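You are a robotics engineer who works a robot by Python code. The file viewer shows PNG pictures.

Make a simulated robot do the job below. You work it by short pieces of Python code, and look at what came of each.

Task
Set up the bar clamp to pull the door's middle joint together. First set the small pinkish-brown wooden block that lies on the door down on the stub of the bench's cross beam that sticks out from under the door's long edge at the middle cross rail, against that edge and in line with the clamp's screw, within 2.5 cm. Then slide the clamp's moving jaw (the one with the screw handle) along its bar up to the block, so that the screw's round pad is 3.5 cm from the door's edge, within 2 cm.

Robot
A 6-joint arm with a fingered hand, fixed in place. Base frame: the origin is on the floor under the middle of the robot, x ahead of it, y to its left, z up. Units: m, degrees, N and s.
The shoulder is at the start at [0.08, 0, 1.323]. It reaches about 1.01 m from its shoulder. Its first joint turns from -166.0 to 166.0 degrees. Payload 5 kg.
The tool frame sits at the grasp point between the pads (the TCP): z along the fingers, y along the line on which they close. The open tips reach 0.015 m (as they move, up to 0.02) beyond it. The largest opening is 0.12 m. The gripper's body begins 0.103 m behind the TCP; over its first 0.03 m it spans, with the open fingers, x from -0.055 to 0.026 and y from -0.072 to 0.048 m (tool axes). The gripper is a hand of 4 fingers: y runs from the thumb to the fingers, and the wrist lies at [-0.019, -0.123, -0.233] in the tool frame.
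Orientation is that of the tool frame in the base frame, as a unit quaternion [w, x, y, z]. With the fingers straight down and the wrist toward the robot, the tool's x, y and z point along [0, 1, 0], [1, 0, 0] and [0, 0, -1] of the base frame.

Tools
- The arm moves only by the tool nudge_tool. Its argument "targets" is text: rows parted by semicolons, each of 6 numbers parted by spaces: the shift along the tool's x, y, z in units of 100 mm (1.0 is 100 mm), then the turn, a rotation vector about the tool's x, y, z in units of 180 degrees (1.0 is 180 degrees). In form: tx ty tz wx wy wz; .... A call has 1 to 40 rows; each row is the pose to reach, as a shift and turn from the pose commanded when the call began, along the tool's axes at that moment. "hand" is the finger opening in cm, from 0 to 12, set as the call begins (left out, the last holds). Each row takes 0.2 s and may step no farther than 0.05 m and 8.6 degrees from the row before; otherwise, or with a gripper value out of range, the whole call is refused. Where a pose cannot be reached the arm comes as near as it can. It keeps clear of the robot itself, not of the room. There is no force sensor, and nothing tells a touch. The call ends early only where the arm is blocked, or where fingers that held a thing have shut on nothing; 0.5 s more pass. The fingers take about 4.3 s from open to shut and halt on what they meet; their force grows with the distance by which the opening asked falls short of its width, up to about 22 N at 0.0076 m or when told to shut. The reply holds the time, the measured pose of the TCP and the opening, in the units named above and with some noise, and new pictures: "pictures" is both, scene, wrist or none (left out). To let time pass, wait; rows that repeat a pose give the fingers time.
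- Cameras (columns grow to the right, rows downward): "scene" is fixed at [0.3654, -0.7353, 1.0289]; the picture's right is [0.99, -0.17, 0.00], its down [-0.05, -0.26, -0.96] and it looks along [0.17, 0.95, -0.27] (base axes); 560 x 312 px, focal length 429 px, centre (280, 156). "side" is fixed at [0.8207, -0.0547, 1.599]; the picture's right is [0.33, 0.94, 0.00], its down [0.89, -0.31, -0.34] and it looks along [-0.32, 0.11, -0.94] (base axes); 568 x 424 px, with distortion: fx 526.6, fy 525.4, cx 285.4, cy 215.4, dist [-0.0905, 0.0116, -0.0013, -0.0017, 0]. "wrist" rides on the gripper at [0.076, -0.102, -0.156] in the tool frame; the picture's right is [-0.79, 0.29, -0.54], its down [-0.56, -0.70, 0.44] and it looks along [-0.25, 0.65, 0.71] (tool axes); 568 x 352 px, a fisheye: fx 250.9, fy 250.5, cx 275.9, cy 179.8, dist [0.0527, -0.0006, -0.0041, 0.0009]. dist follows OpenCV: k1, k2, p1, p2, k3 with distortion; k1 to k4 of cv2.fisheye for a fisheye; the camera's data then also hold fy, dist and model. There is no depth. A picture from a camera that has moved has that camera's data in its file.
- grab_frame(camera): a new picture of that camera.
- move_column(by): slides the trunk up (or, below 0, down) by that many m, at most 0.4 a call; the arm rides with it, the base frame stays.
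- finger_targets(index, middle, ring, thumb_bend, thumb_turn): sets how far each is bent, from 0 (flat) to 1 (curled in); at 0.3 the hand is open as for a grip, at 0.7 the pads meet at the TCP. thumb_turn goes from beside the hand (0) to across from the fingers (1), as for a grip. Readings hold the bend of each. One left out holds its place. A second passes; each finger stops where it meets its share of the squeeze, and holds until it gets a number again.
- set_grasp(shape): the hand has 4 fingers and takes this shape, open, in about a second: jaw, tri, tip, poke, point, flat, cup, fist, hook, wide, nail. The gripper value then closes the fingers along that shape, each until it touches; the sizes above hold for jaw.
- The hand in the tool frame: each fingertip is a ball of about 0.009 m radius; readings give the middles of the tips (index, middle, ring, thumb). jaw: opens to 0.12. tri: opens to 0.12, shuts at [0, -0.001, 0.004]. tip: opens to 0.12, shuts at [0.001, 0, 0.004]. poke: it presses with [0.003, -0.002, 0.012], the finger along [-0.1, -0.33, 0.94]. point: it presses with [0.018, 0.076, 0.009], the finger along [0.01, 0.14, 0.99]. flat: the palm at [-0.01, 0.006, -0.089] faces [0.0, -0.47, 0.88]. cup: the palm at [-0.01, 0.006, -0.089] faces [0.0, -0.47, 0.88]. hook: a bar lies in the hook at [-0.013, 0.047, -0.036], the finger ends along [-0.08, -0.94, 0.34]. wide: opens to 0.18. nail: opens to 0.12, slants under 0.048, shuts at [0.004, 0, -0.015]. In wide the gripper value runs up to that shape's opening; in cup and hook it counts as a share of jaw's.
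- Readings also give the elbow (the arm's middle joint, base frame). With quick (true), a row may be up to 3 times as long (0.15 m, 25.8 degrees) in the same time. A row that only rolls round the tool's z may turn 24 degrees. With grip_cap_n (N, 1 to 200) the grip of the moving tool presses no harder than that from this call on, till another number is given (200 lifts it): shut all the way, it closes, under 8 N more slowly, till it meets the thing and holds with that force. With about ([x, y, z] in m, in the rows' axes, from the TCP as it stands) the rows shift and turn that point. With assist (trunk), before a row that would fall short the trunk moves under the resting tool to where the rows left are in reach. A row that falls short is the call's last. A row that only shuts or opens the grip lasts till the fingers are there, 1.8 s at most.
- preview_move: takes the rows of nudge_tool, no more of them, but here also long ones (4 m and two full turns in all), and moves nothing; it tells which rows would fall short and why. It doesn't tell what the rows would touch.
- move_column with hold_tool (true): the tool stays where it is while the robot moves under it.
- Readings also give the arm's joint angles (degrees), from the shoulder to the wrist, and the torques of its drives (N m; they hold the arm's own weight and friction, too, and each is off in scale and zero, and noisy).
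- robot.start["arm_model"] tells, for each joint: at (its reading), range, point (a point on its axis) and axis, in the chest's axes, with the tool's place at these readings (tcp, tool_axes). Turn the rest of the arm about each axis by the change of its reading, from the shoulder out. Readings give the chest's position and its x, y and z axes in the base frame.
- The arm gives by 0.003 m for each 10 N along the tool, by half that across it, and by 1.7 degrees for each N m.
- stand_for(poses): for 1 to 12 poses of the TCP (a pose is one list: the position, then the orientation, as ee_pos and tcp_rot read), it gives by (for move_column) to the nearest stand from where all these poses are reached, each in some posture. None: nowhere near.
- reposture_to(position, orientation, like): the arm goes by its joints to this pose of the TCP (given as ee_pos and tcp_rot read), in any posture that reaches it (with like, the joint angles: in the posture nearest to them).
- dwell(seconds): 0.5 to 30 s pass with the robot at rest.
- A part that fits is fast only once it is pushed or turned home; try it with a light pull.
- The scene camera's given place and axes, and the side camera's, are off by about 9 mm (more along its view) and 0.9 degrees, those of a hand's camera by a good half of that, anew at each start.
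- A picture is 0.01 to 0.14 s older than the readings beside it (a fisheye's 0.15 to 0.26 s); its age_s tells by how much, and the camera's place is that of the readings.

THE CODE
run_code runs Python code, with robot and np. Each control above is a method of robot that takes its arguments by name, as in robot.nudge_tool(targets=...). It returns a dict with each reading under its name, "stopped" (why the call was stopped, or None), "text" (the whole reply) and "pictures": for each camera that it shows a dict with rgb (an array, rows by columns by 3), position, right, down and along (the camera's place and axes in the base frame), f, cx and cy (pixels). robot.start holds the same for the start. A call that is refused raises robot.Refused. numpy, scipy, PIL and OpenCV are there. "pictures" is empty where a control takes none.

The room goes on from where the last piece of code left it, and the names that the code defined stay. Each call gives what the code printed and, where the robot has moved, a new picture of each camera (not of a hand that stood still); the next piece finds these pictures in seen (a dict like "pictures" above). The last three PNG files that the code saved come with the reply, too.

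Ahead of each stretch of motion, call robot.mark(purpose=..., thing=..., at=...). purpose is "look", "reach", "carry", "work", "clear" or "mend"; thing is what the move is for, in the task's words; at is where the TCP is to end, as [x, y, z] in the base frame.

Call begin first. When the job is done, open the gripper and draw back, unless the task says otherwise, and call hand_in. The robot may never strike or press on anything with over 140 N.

Request:
begin()

```text
The code runs in /workdir/runs/start0.
clock: 0.0
ee_pos: [0.5094, 0.1597, 0.9479]
tcp_rot: [0.0, 0.707, 0.707, -0.001]
gripper_width: 0.1196
shape: jaw
bend: [0.3, 0.3, 0.3, 0.3, 0.97]
fingertips: [[0.0078, 0.068, 0.004], [-0.0137, 0.0691, 0.0052], [-0.0353, 0.0694, 0.0004], [0.0, -0.0684, 0.003]]
joint angles: [-24.6, 9.7, 0.0, 134.4, -15.4, -109.0, 15.0]
joint torques: [-0.01, 13.77, -0.86, 7.34, -0.21, 1.33, 0.02]
elbow: [0.1763, 0.0461, 0.9291]
trunk travel left (down, up): [-0.602, 0.238]
chest position: [0.0012, 0.0004, 1.3227]
chest axes: [[1.0, 0.0, -0.0001], [0.0, 1.0, 0.0], [0.0001, 0.0, 1.0]]
at 0 s; pictures: scene, wrist, side
```

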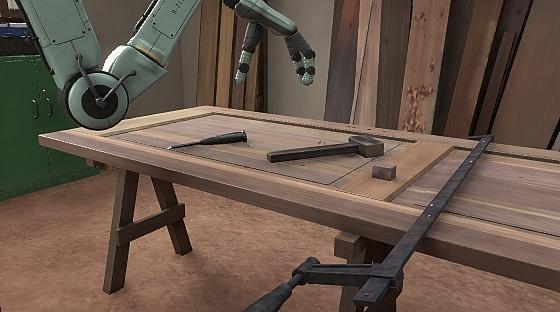

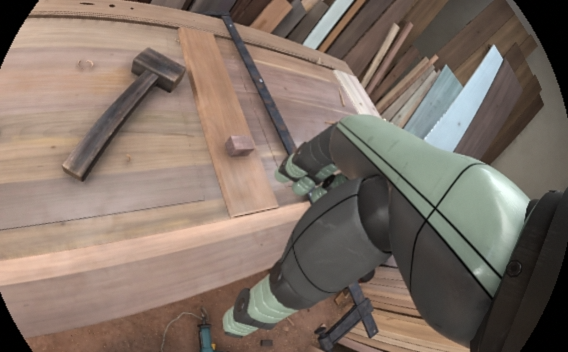

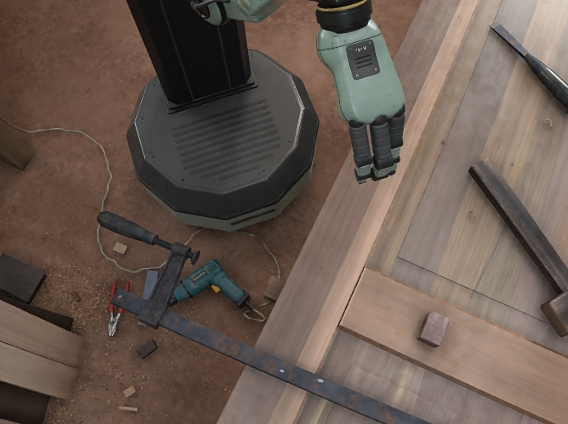

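```python
import cv2, json
from PIL import Image
print(robot.start.keys())
for k,v in robot.start['pictures'].items():
    print(k, {a:(b if a!='rgb' else b.shape) for a,b in v.items()})
print(robot.start['arm_model'])
P0=robot.start['pictures']
def up(img,box,s,name,grid=None):
    x0,y0,x1,y1=box
    c=img[y0:y1,x0:x1]
    c=cv2.resize(c,None,fx=s,fy=s,interpolation=cv2.INTER_CUBIC)
    c=np.ascontiguousarray(c)
    if grid:
        for x in range((x0//grid+1)*grid,x1,grid):
            X=int((x-x0+0.5)*s); cv2.line(c,(X,0),(X,8),(255,255,0),1); cv2.putText(c,str(x),(X-12,20),cv2.FONT_HERSHEY_SIMPLEX,0.4,(255,255,0),1)
        for y in range((y0//grid+1)*grid,y1,grid):
            Y=int((y-y0+0.5)*s); cv2.line(c,(0,Y),(8,Y),(255,255,0),1); cv2.putText(c,str(y),(10,Y+4),cv2.FONT_HERSHEY_SIMPLEX,0.4,(255,255,0),1)
    Image.fromarray(c).save(name)
up(P0['scene']['rgb'],(0,0,560,312),3,'a.png',20)
up(P0['side']['rgb'],(0,0,568,424),3,'b.png',20)
up(P0['wrist']['rgb'],(0,0,568,352),3,'c.png',20)
```

```text
dict_keys(['stopped', 'text', 'clock', 'ee_pos', 'tcp_rot', 'gripper_width', 'shape', 'bend', 'fingertips', 'joint angles', 'joint torques', 'elbow', 'trunk travel left (down, up)', 'chest position', 'chest axes', 'pictures', 'arm_model'])
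scene {'position': array([ 0.3654, -0.7353,  1.0289]), 'right': array([ 0.9852, -0.1715,  0.    ]), 'down': array([-0.0456, -0.2619, -0.964 ]), 'along': array([ 0.1654,  0.9497, -0.2658]), 'f': 428.6, 'cx': 280.0, 'cy': 156.0, 'age_s': 0.023, 'rgb': (312, 560, 3)}
wrist {'position': array([0.4062, 0.236 , 1.1042]), 'right': array([ 0.2893, -0.7884,  0.5428]), 'down': array([-0.7   , -0.5612, -0.4419]), 'along': array([ 0.6529, -0.2521, -0.7142]), 'f': 250.9, 'cx': 275.9, 'cy': 179.8, 'fy': 250.5, 'dist': array([ 0.0527, -0.0006, -0.0041,  0.0009]), 'model': 'fisheye', 'age_s': 0.203, 'rgb': (352, 568, 3)}
side {'position': array([ 0.8207, -0.0547,  1.599 ]), 'right': array([0.3329, 0.943 , 0.    ]), 'down': array([ 0.888 , -0.3134, -0.3365]), 'along': array([-0.3173,  0.112 , -0.9417]), 'f': 526.6, 'cx': 285.4, 'cy': 215.4, 'fy': 525.4, 'dist': array([-0.0905,  0.0116, -0.0013, -0.0017,  0.    ]), 'model': 'radial', 'age_s': 0.025, 'rgb': (424, 568, 3)}
{'at': [-24.61, 9.66, 0.0, 134.42, -15.36, -109.01, 15.0], 'range': [[-164.0, 164.0], [-66.0, 124.0], [0.0, 0.0], [2.0, 147.0], [-164.0, 164.0], [-115.0, 115.0], [-172.0, 172.0]], 'point': [[0.0799, -0.0001, 0.1051], [0.0799, -0.0001, 0.0001], [0.0986, 0.0085, -0.1203], [0.1767, 0.0443, -0.3948], [0.2633, 0.0839, -0.3294], [0.3865, 0.1404, -0.1422], [0.4286, 0.1404, -0.1981]], 'axis': [[0.0001, 0.0, -1.0], [0.4165, -0.9091, 0.0], [0.0, 0.0, 0.0], [0.4165, -0.9091, 0.0], [0.5333, 0.2443, 0.8099], [0.2067, -0.966, 0.1553], [0.6018, 0.0003, -0.7987]], 'slides': [False, False, False, False, False, False, False], 'tcp': [0.5094, 0.1599, -0.3752], 'tool_axes': [[0.0, 1.0, 0.0004], [1.0, 0.0, 0.0], [0.0, 0.0004, -1.0]]}
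at 0 s; pictures: a.png, b.png, c.png
```

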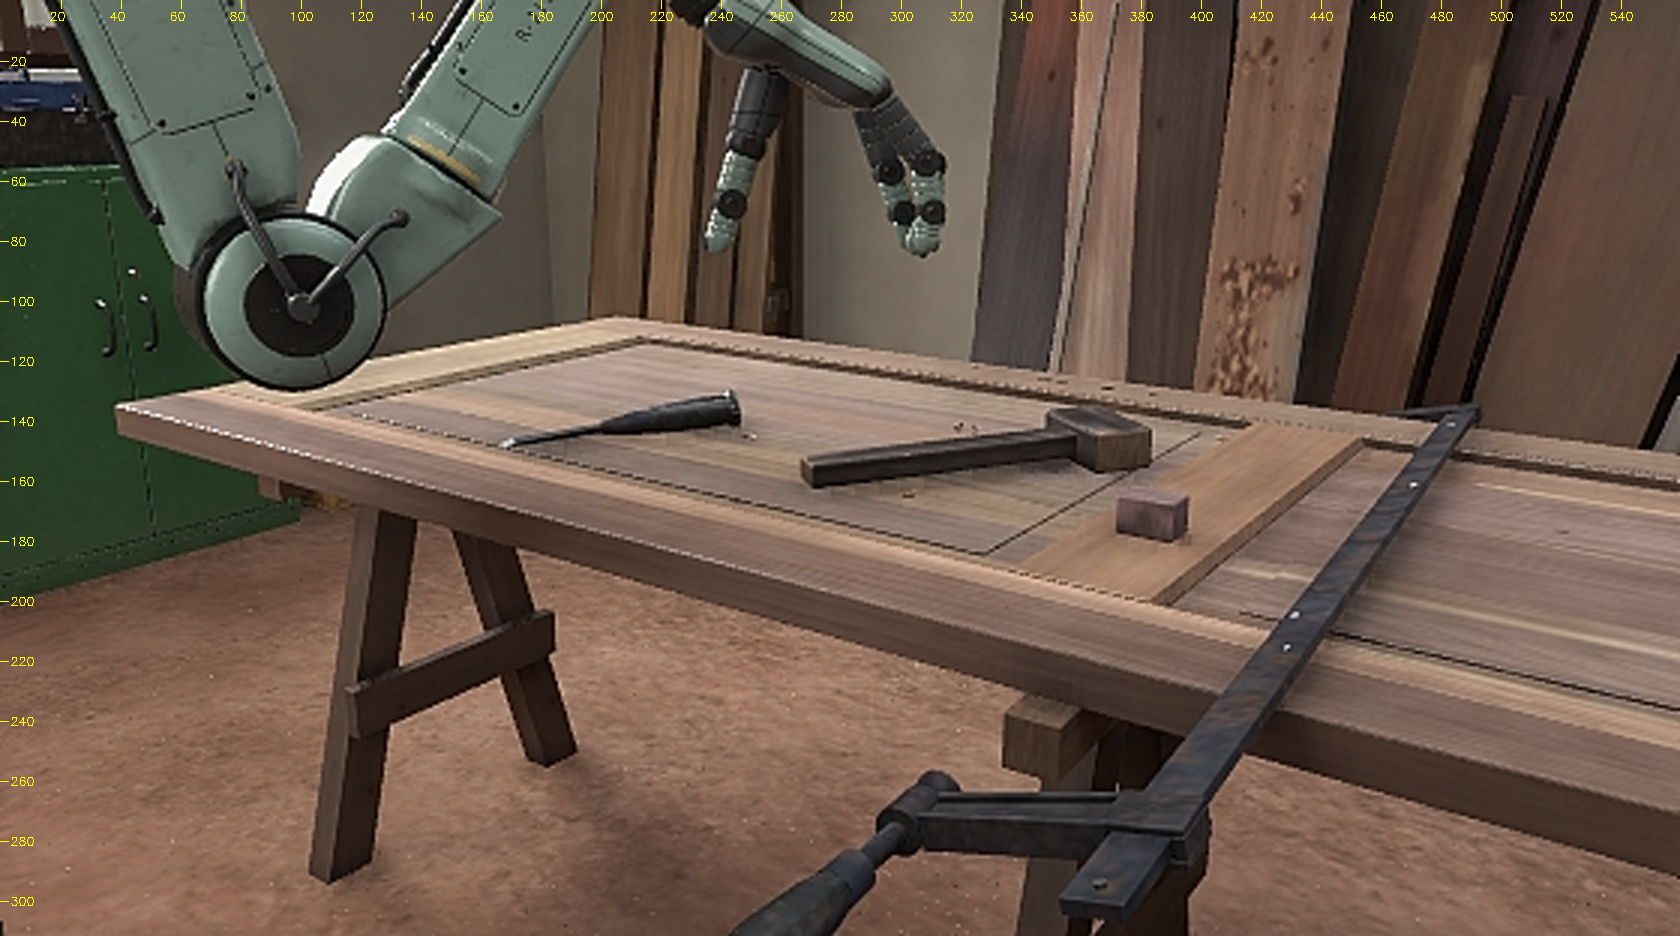

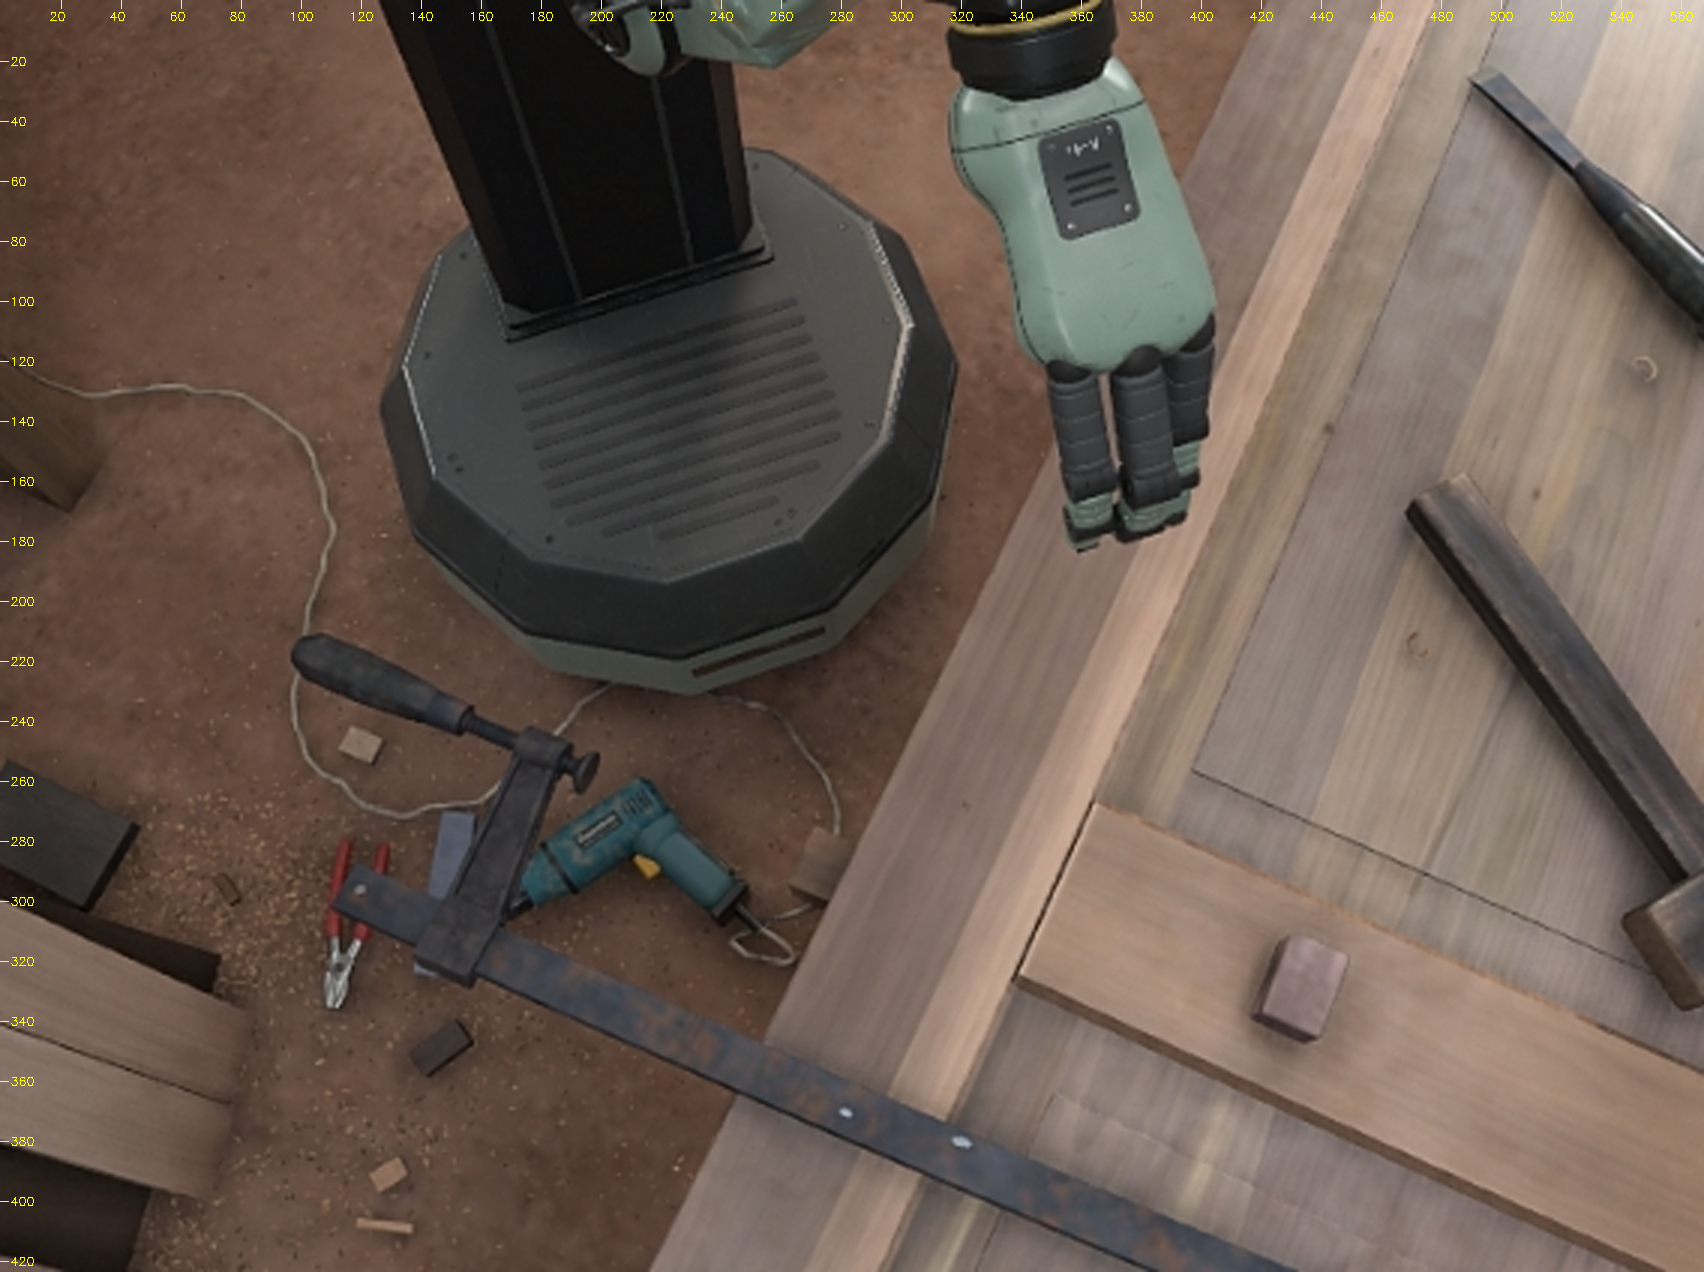

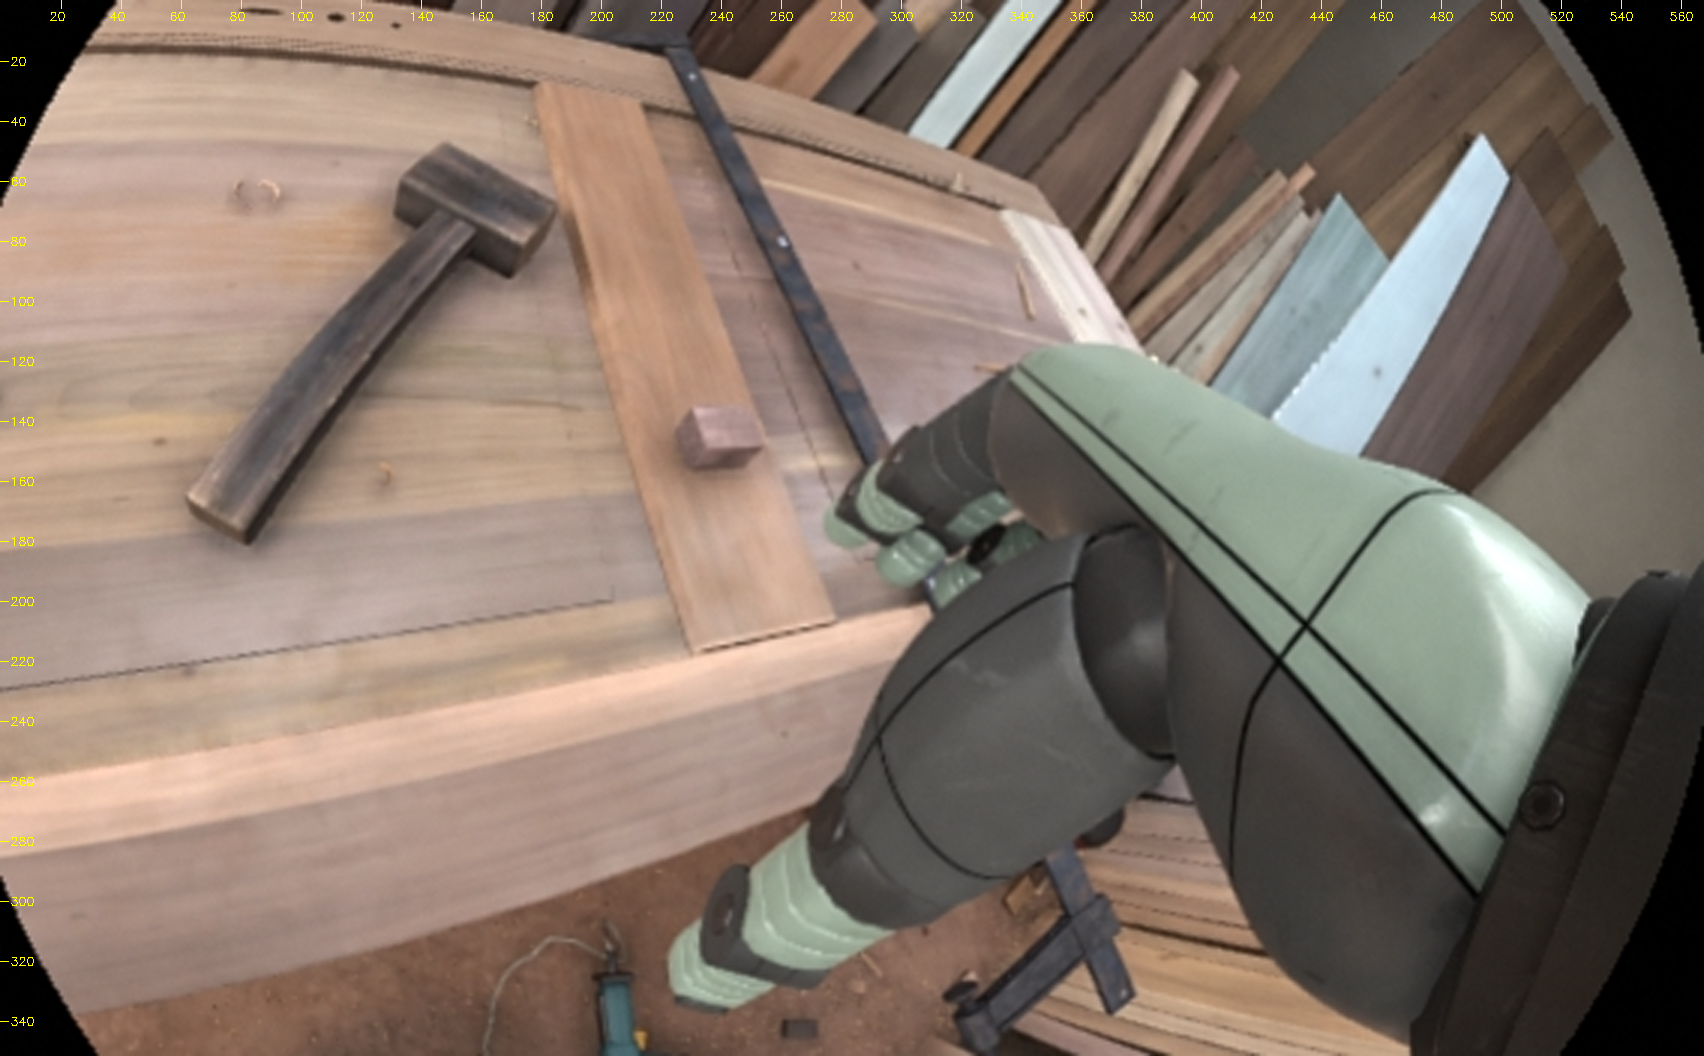

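```python
def avg(cam,n=6):
    ims=[];
    for i in range(n):
        r=robot.grab_frame(camera=cam); p=r['pictures'][cam]; ims.append(p['rgb'].astype(float))
    p=dict(p); p['rgb']=np.clip(np.mean(ims,0)+0.5,0,255).astype(np.uint8)
    return p
A0={c:avg(c) for c in ['scene','side','wrist']}
def gam(img,g=0.7): return (255*(img/255.)**g).astype(np.uint8)
up(gam(A0['scene']['rgb']),(270,150,470,312),8,'a.png',10)
up(gam(A0['side']['rgb']),(90,200,300,380),7,'b.png',10)
up(gam(A0['side']['rgb']),(260,240,470,400),7,'c.png',10)
print(robot.grab_frame(camera='side')['text'])
```

```text
taken
at 0 s; pictures: a.png, b.png, c.png
```

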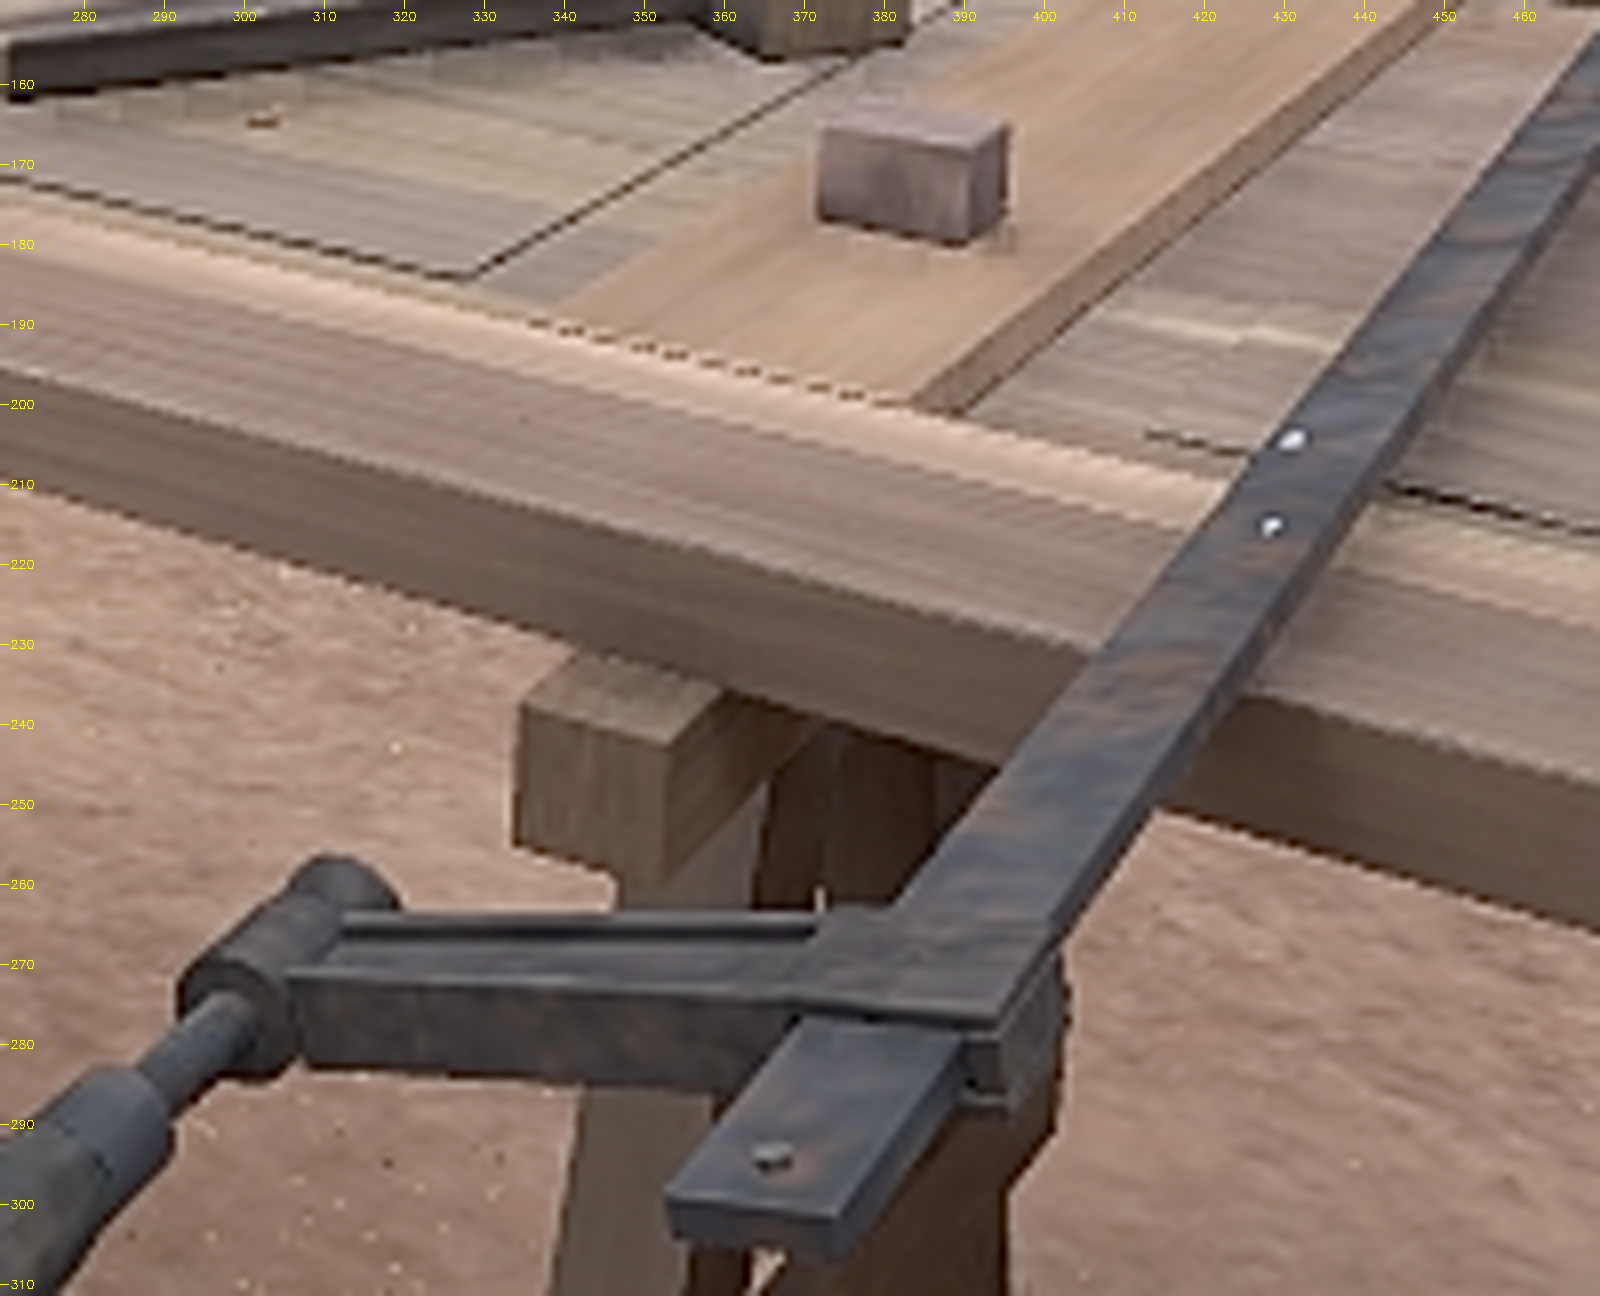

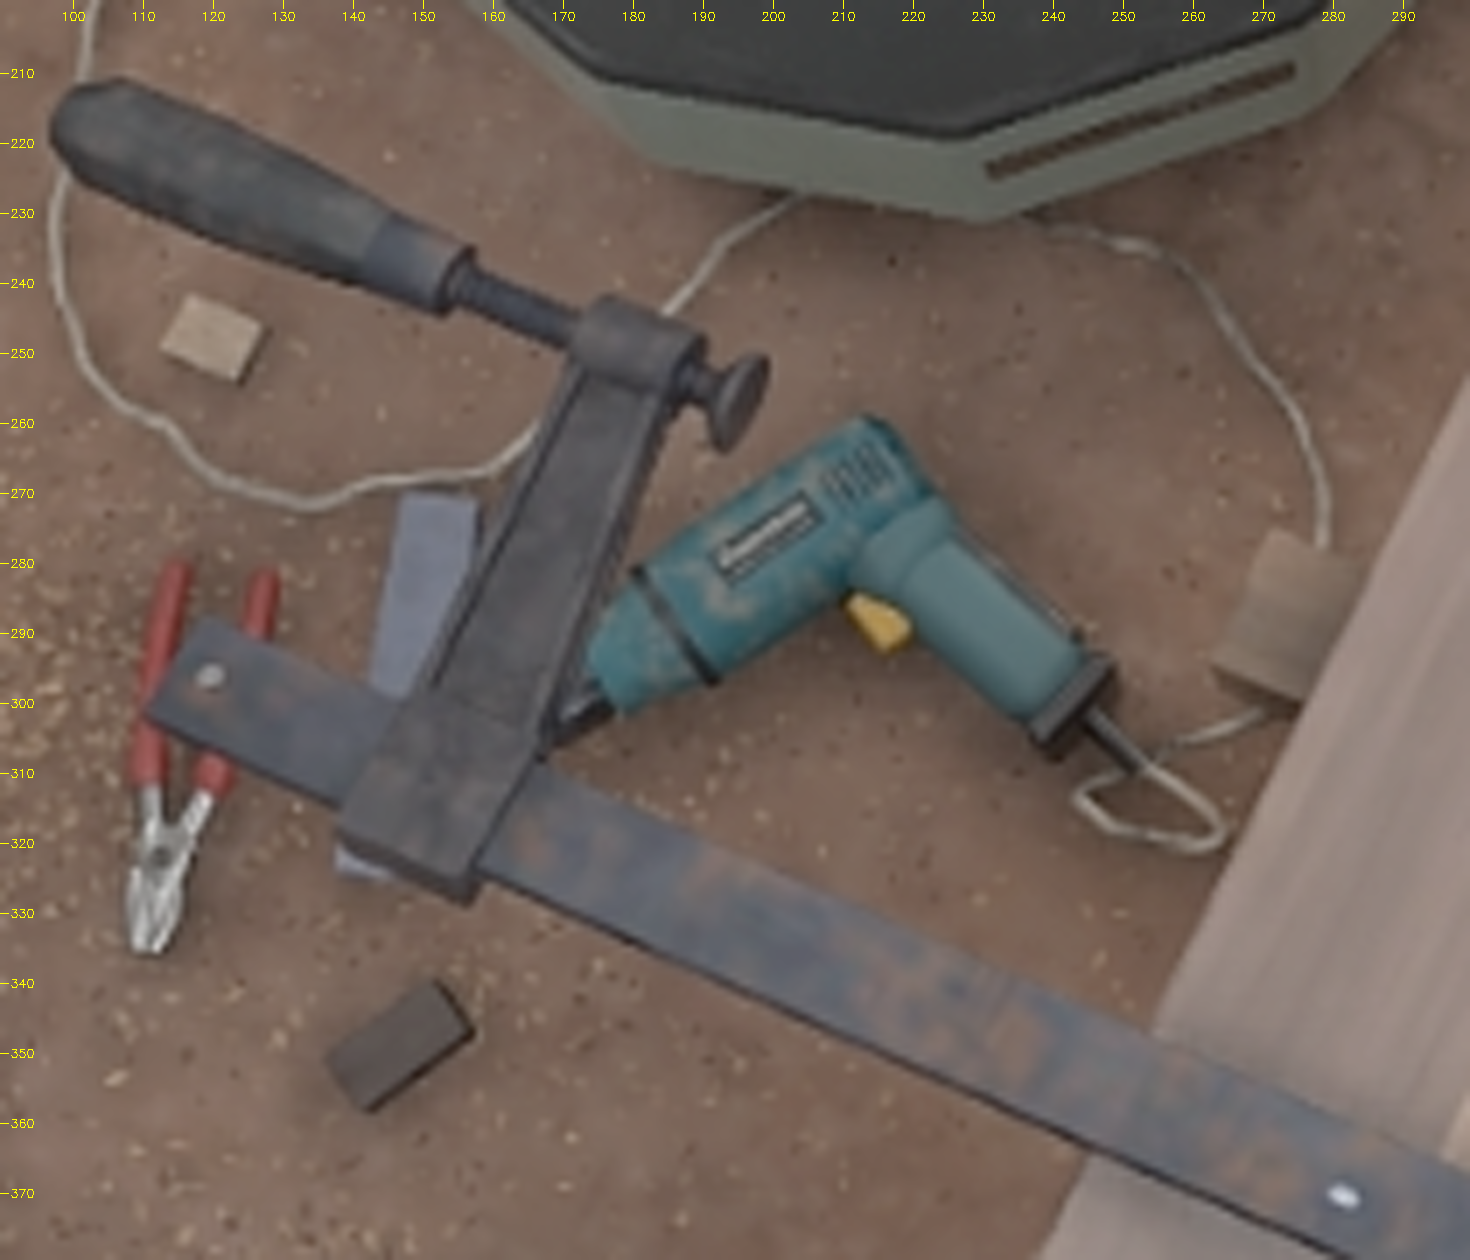

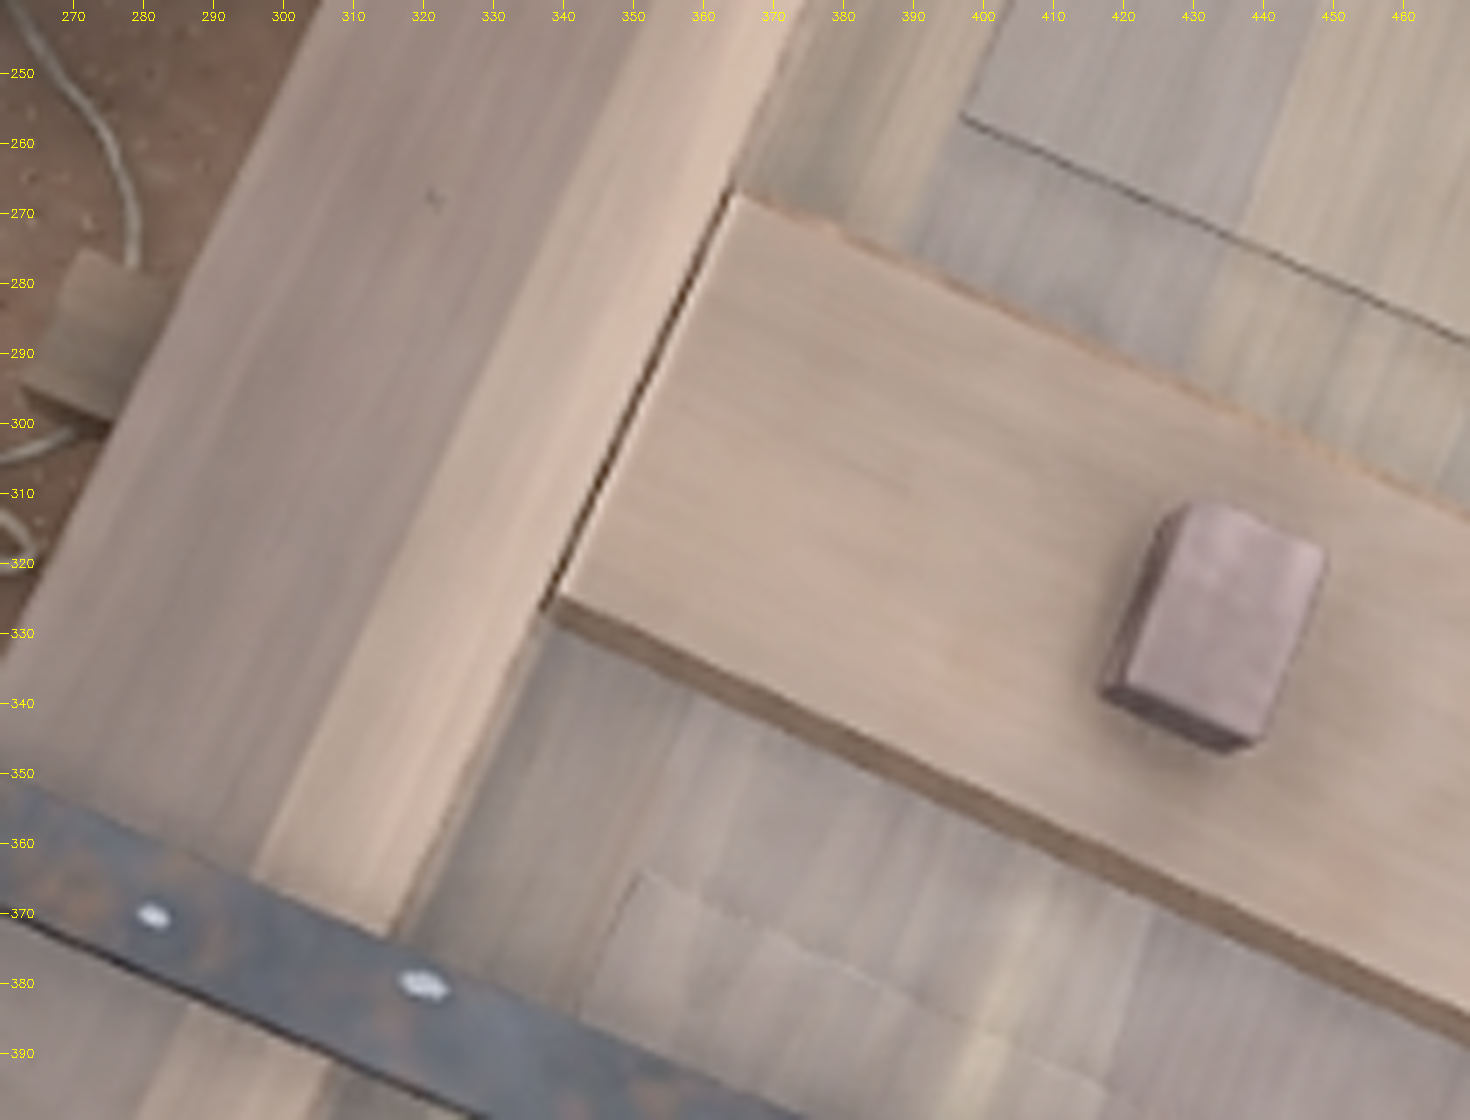

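```python
up(gam(A0['scene']['rgb']),(220,30,330,100),14,'a.png',10)
up(A0['wrist']['rgb'],(170,110,340,240),9,'b.png',10)
up(gam(A0['wrist']['rgb']),(200,252,400,352),8,'c.png',10)
```

```text
at 0 s; pictures: a.png, b.png, c.png
```

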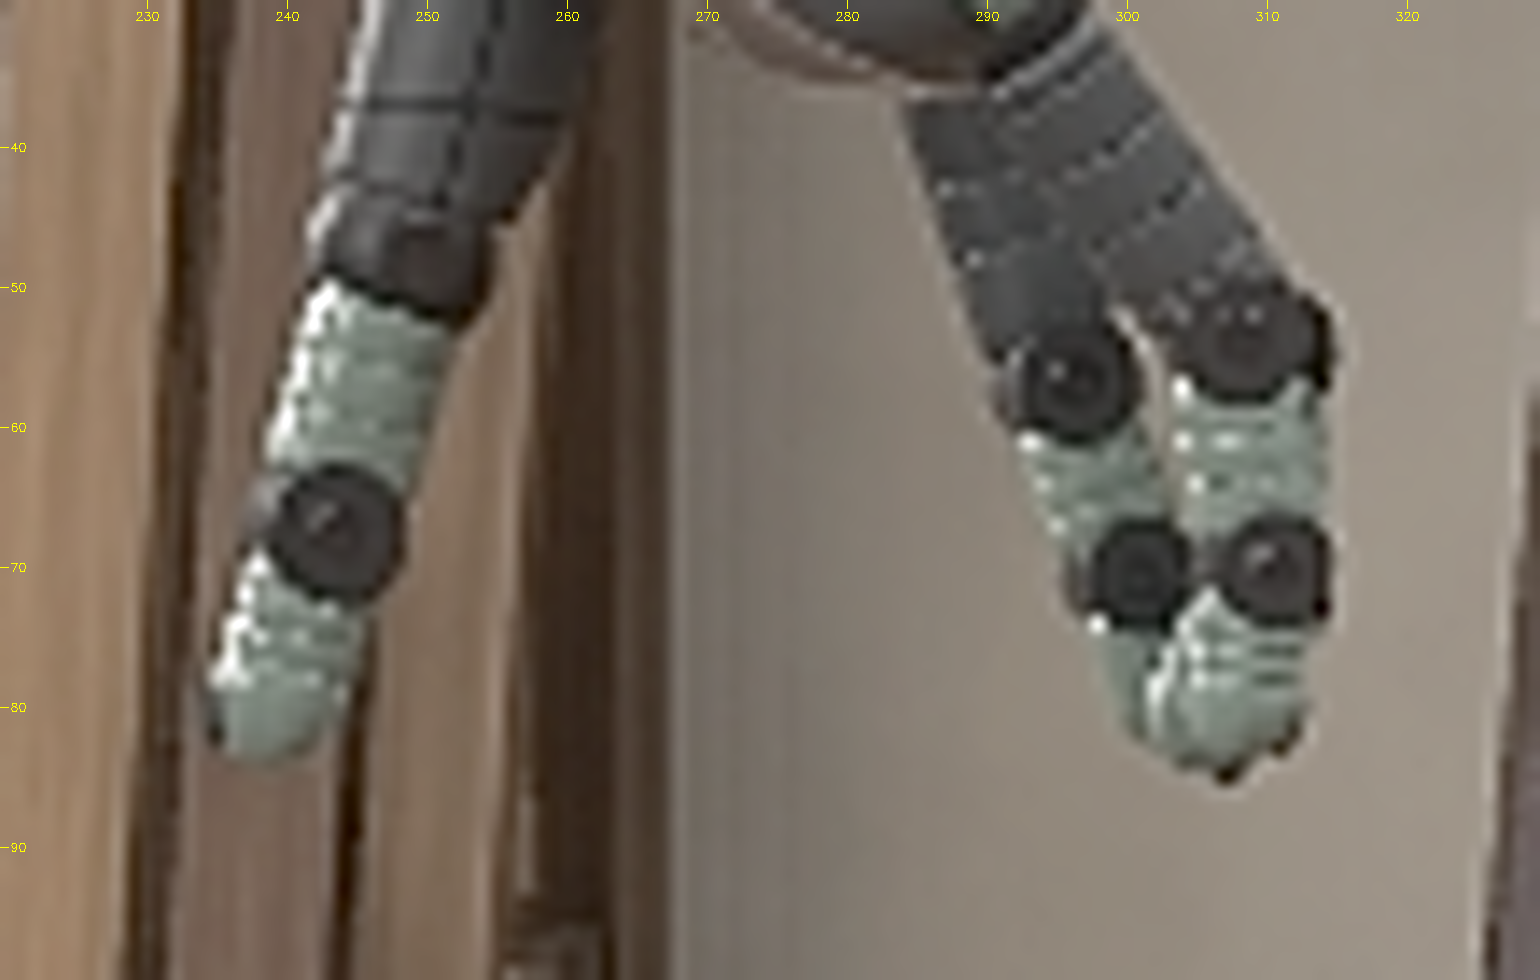

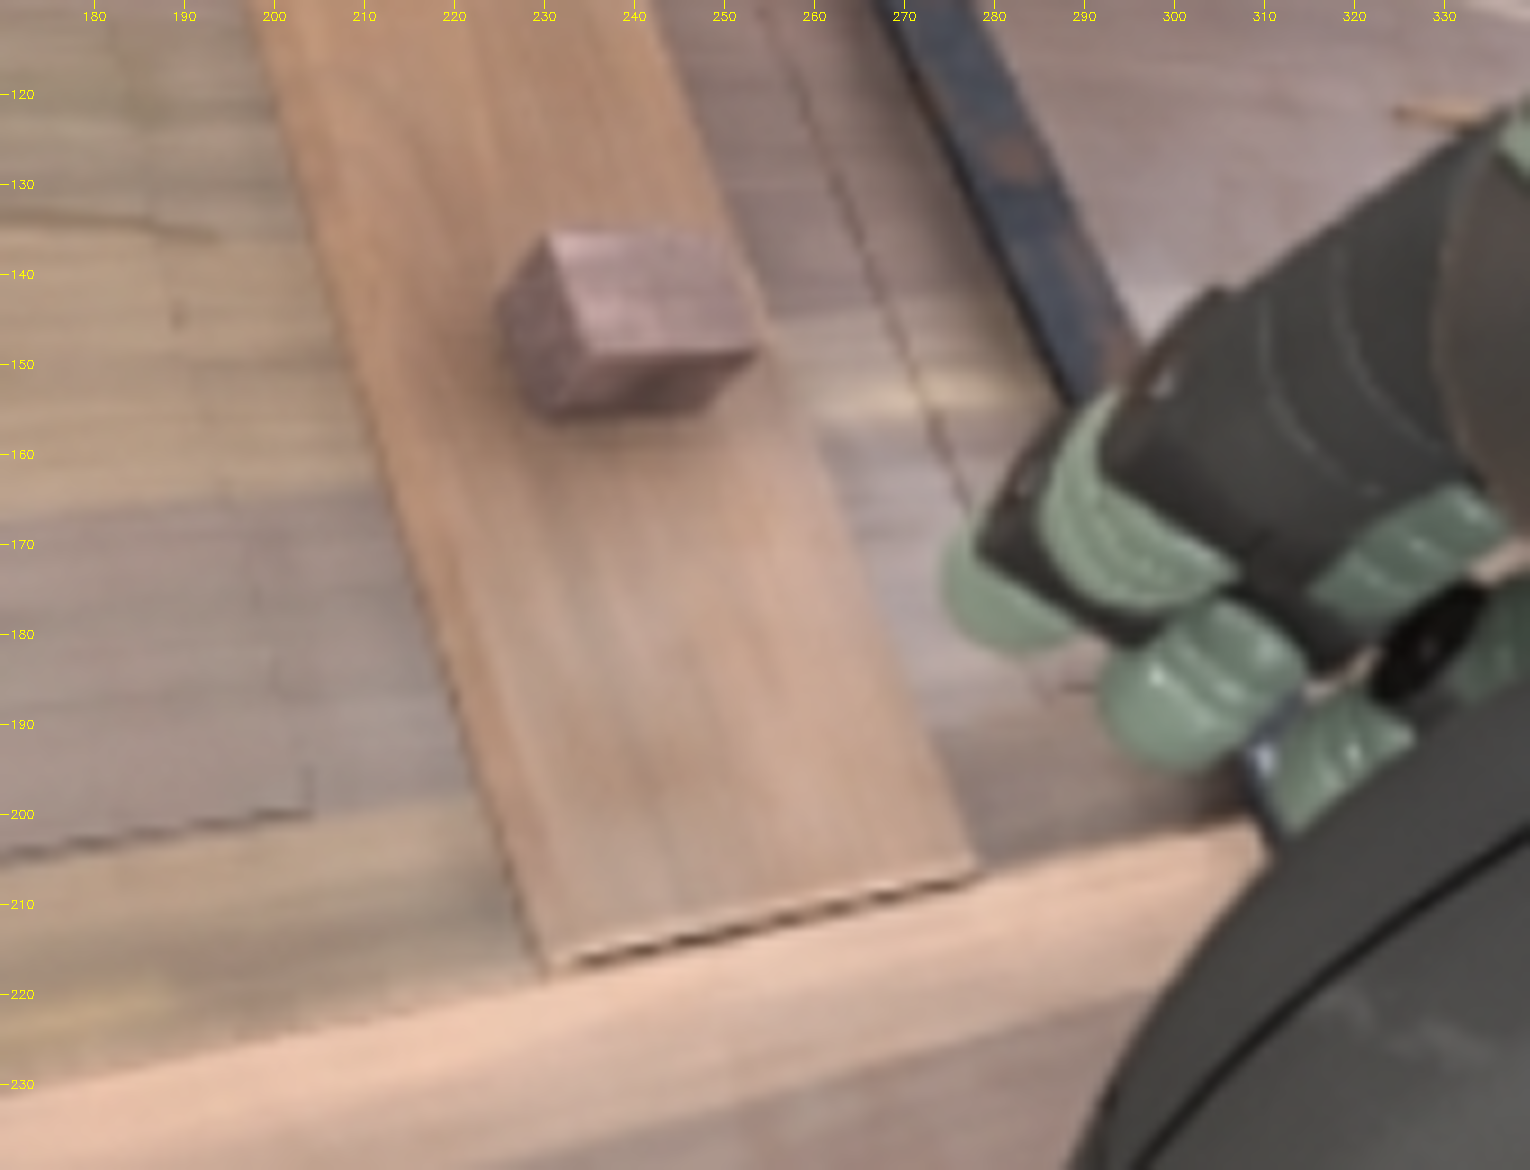

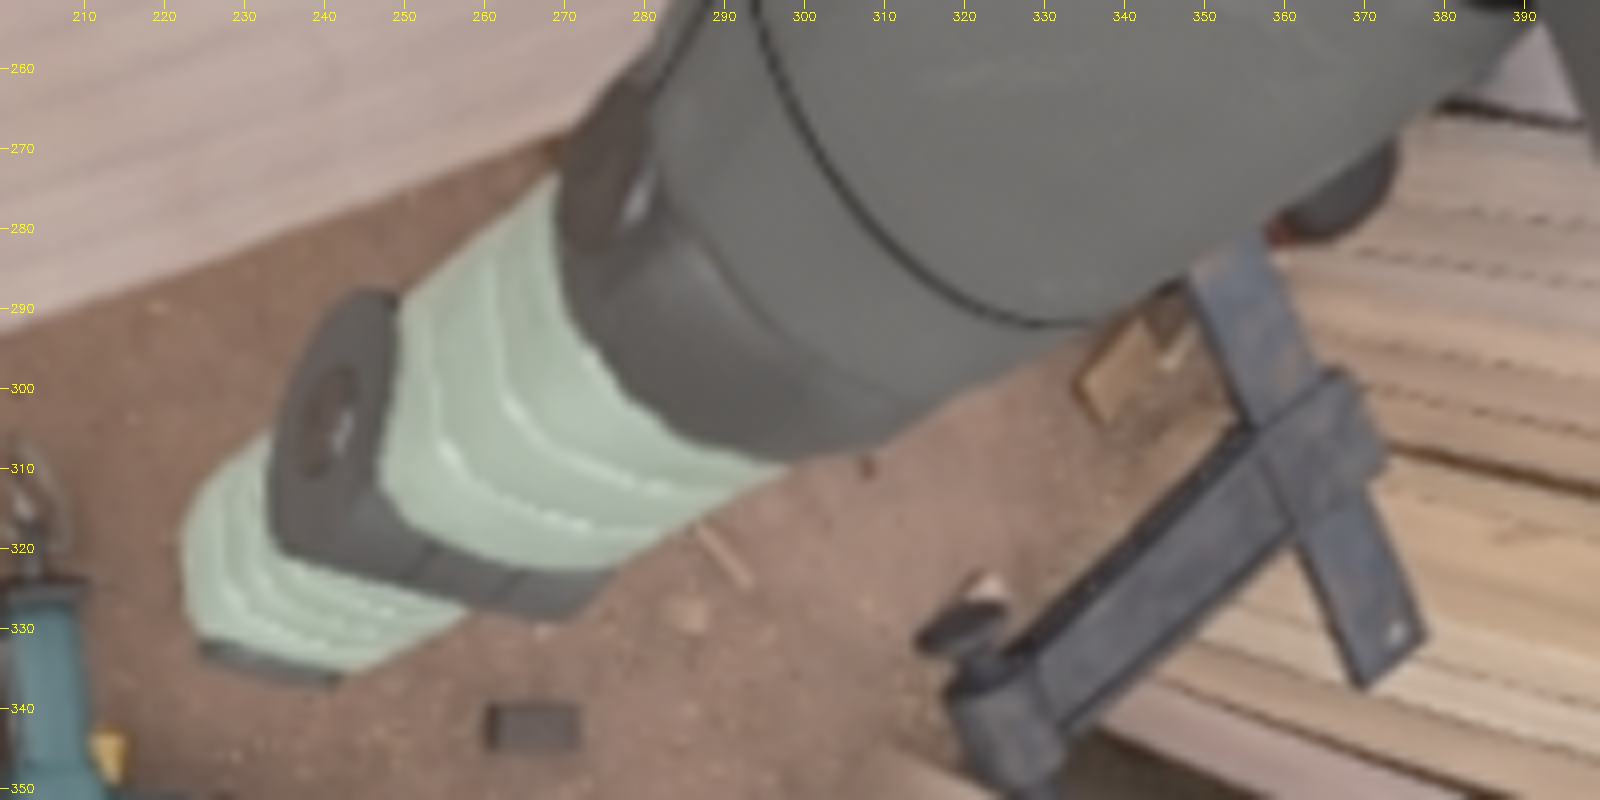

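```python
from scipy.spatial.transform import Rotation as Rot
from scipy.optimize import least_squares
np.set_printoptions(precision=4,suppress=True,linewidth=160)
def q2R(q): return Rot.from_quat([q[1],q[2],q[3],q[0]]).as_matrix()
def R2q(R):
    q=Rot.from_matrix(R).as_quat(); return [float(q[3]),float(q[0]),float(q[1]),float(q[2])]
def camRT(p,d=None):
    R=np.array([p['right'],p['down'],p['along']]).T
    U,_,Vt=np.linalg.svd(R); R=U@Vt
    t=np.array(p['position'],float)
    if d is not None:
        t=t+R@d[:3]; R=R@Rot.from_rotvec(d[3:]).as_matrix()
    return R,t
def proj(p,X,d=None):
    R,t=camRT(p,d); c=(np.atleast_2d(X)-t)@R
    f=p['f']; fy=p.get('fy',f); m=p.get('model')
    if m=='fisheye':
        r=np.hypot(c[:,0],c[:,1])+1e-12; th=np.arctan2(r,c[:,2]); k=p['dist']
        td=th*(1+k[0]*th**2+k[1]*th**4+k[2]*th**6+k[3]*th**8); x=c[:,0]/r*td; y=c[:,1]/r*td
    else:
        x=c[:,0]/c[:,2]; y=c[:,1]/c[:,2]
        if m=='radial':
            k1,k2,p1,p2,k3=p['dist']; r2=x*x+y*y; g=1+k1*r2+k2*r2**2+k3*r2**3
            x,y=x*g+2*p1*x*y+p2*(r2+2*x*x), y*g+p1*(r2+2*y*y)+2*p2*x*y
    return np.squeeze(np.c_[f*x+p['cx'],fy*y+p['cy']])
def onz(p,uv,z,d=None):
    R,t=camRT(p,d)
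    r=least_squares(lambda a: proj(p,t+R@np.array([a[0],a[1],1]),d)-uv,[0,0]).x
    v=R@np.array([r[0],r[1],1]); return t+v*(z-t[2])/v[2]
def tips(r): return np.array(r['ee_pos'])+np.array(r['fingertips'])@q2R(r['tcp_rot']).T
for c in A0: print(c,proj(A0[c],tips(robot.start)))
views={('scene',0):A0['scene'],('side',0):A0['side'],('wrist',0):A0['wrist']}
S,D,W=('scene',0),('side',0),('wrist',0)
obs={
'rivet':{S:(366,293.9),D:(119.5,295.9),W:(374.1,330.5)},
'w1':{S:(428.4,215.1),D:(281.5,370.2)},
'w2':{S:(431.1,204.4),D:(319.9,380.1),W:(310.1,193.9)},
'barL':{S:(352.9,299.3),D:(118.5,287.4),W:(369.8,337.8)},
'barR':{S:(374.3,301.6),D:(110.5,301.5),W:(378.3,331.1)},
'stubL':{S:(334.5,237.6),D:(271.6,274.9)},
'stubR':{S:(353,242.3),D:(262.6,294.1)},
'railL':{S:(335.8,189.5),D:(364.6,266.6),W:(230.4,216.4)},
'railR':{S:(382.6,199.8),D:(338.9,324.2),W:(278.4,205.9)},
'panel':{S:(328,184),D:(396.9,256.4),W:(204.2,199.7)},
'bNL':{S:(371.8,165.1),D:(429.5,310.2),W:(235.1,148.8)},
'bNR':{S:(390.5,168.3),D:(420.1,336.6),W:(254.2,148.2)},
'bFR':{S:(396,164.8),D:(439.8,345.5),W:(249.3,135.3)},
'bFL':{S:(378,161.8),D:(449.5,317.8),W:(230.4,135.1)},
'bNRb':{S:(390.1,180.1),D:(416.6,338.8),W:(247.6,155.6)},
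'bNLb':{S:(371.8,177),W:(230.1,156.4)},
'w3':{S:(470.8,161.2),W:(260.7,80.0)},
'w4':{S:(483.3,141.0),W:(230.2,25.2)},
'railFL':{S:(417,140.5),W:(178,27)},
'railFR':{S:(453.7,145.7),W:(213.3,34)},
}
def tri(o,dd=None):
    f=lambda X: np.concatenate([proj(views[v],X,None if dd is None else dd[v[0]])-uv for v,uv in o.items()])
    r=least_squares(f,[0.6,0,0.8]); return r.x,r.fun
for k,o in obs.items(): print(k,*tri(o))
up(gam(A0['side']['rgb']),(330,110,420,195),14,'a.png',10)
```

```text
scene [[305.2872  79.1639]
 [308.1341  80.6661]
 [310.8004  79.2741]
 [241.7089  79.9737]]
side [[379.117  167.9055]
 [364.8704 173.6746]
 [350.749  177.2271]
 [337.514   88.7466]]
wrist [[292.834  169.0098]
 [308.8861 181.0939]
 [327.6918 190.6305]
 [251.9066 311.1724]]
rivet [ 0.5604 -0.2701  0.7068] [ 0.0506 -0.202  -2.2259 -1.5425 -2.334  -3.0618]
w1 [ 0.7719 -0.0439  0.7058] [ 0.7956  0.1282  0.1574 -0.7127]
w2 [0.8056 0.0069 0.7043] [ 0.8625  0.4294 -2.2116 -1.4257 -1.5144 -3.5098]
barL [ 0.543  -0.2692  0.6997] [-0.1062  0.0735 -1.8697 -1.7218 -1.5999 -3.3658]
barR [ 0.5646 -0.2876  0.7063] [-0.1456 -0.1121 -2.2891 -1.5882 -2.2896 -3.5619]
stubL [ 0.6019 -0.0042  0.654 ] [ 0.8582  0.2584  0.0733 -0.8552]
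stubR [ 0.6303 -0.031   0.6549] [ 0.982   0.2654  0.1141 -0.9853]
railL [0.6478 0.1507 0.6906] [-0.4775  2.101  -2.6919 -1.9767 -0.0283 -4.5867]
railR [0.7289 0.0696 0.6947] [ 0.6399  0.6806 -2.8264 -1.4965 -1.4538 -3.8871]
panel [0.649  0.212  0.6844] [ 0.2713  1.3559 -3.9005 -1.3917 -1.3492 -4.6373]
bNL [0.7626 0.2164 0.726 ] [ 1.2849  0.9739 -2.8644 -1.0693 -1.4891 -3.7276]
bNR [0.7971 0.1836 0.7263] [ 1.4763  0.8235 -2.974  -1.1989 -1.7546 -4.0568]
bFR [0.8221 0.2083 0.7263] [ 1.335   0.9009 -3.0459 -0.9527 -1.796  -4.364 ]
bFL [0.787  0.2418 0.7265] [ 0.4906  0.7332 -3.177  -0.2606 -1.7503 -4.1208]
bNRb [0.7976 0.1844 0.696 ] [ 1.0854  0.9307 -3.1807 -1.114  -1.7466 -4.4944]
bNLb [0.7562 0.2079 0.6998] [-0.509   0.4352  0.3752 -0.4485]
w3 [1.054  0.2584 0.7112] [-0.1852  0.2887  0.2591 -0.2877]
w4 [1.2348 0.468  0.7099] [-0.1305  0.2445  0.2001 -0.2391]
railFL [1.055  0.5609 0.6962] [-0.3568  0.5001  0.353  -0.4358]
railFR [1.138  0.4761 0.6964] [-0.1812  0.2913  0.2269 -0.2727]
at 0 s; pictures: a.png
```

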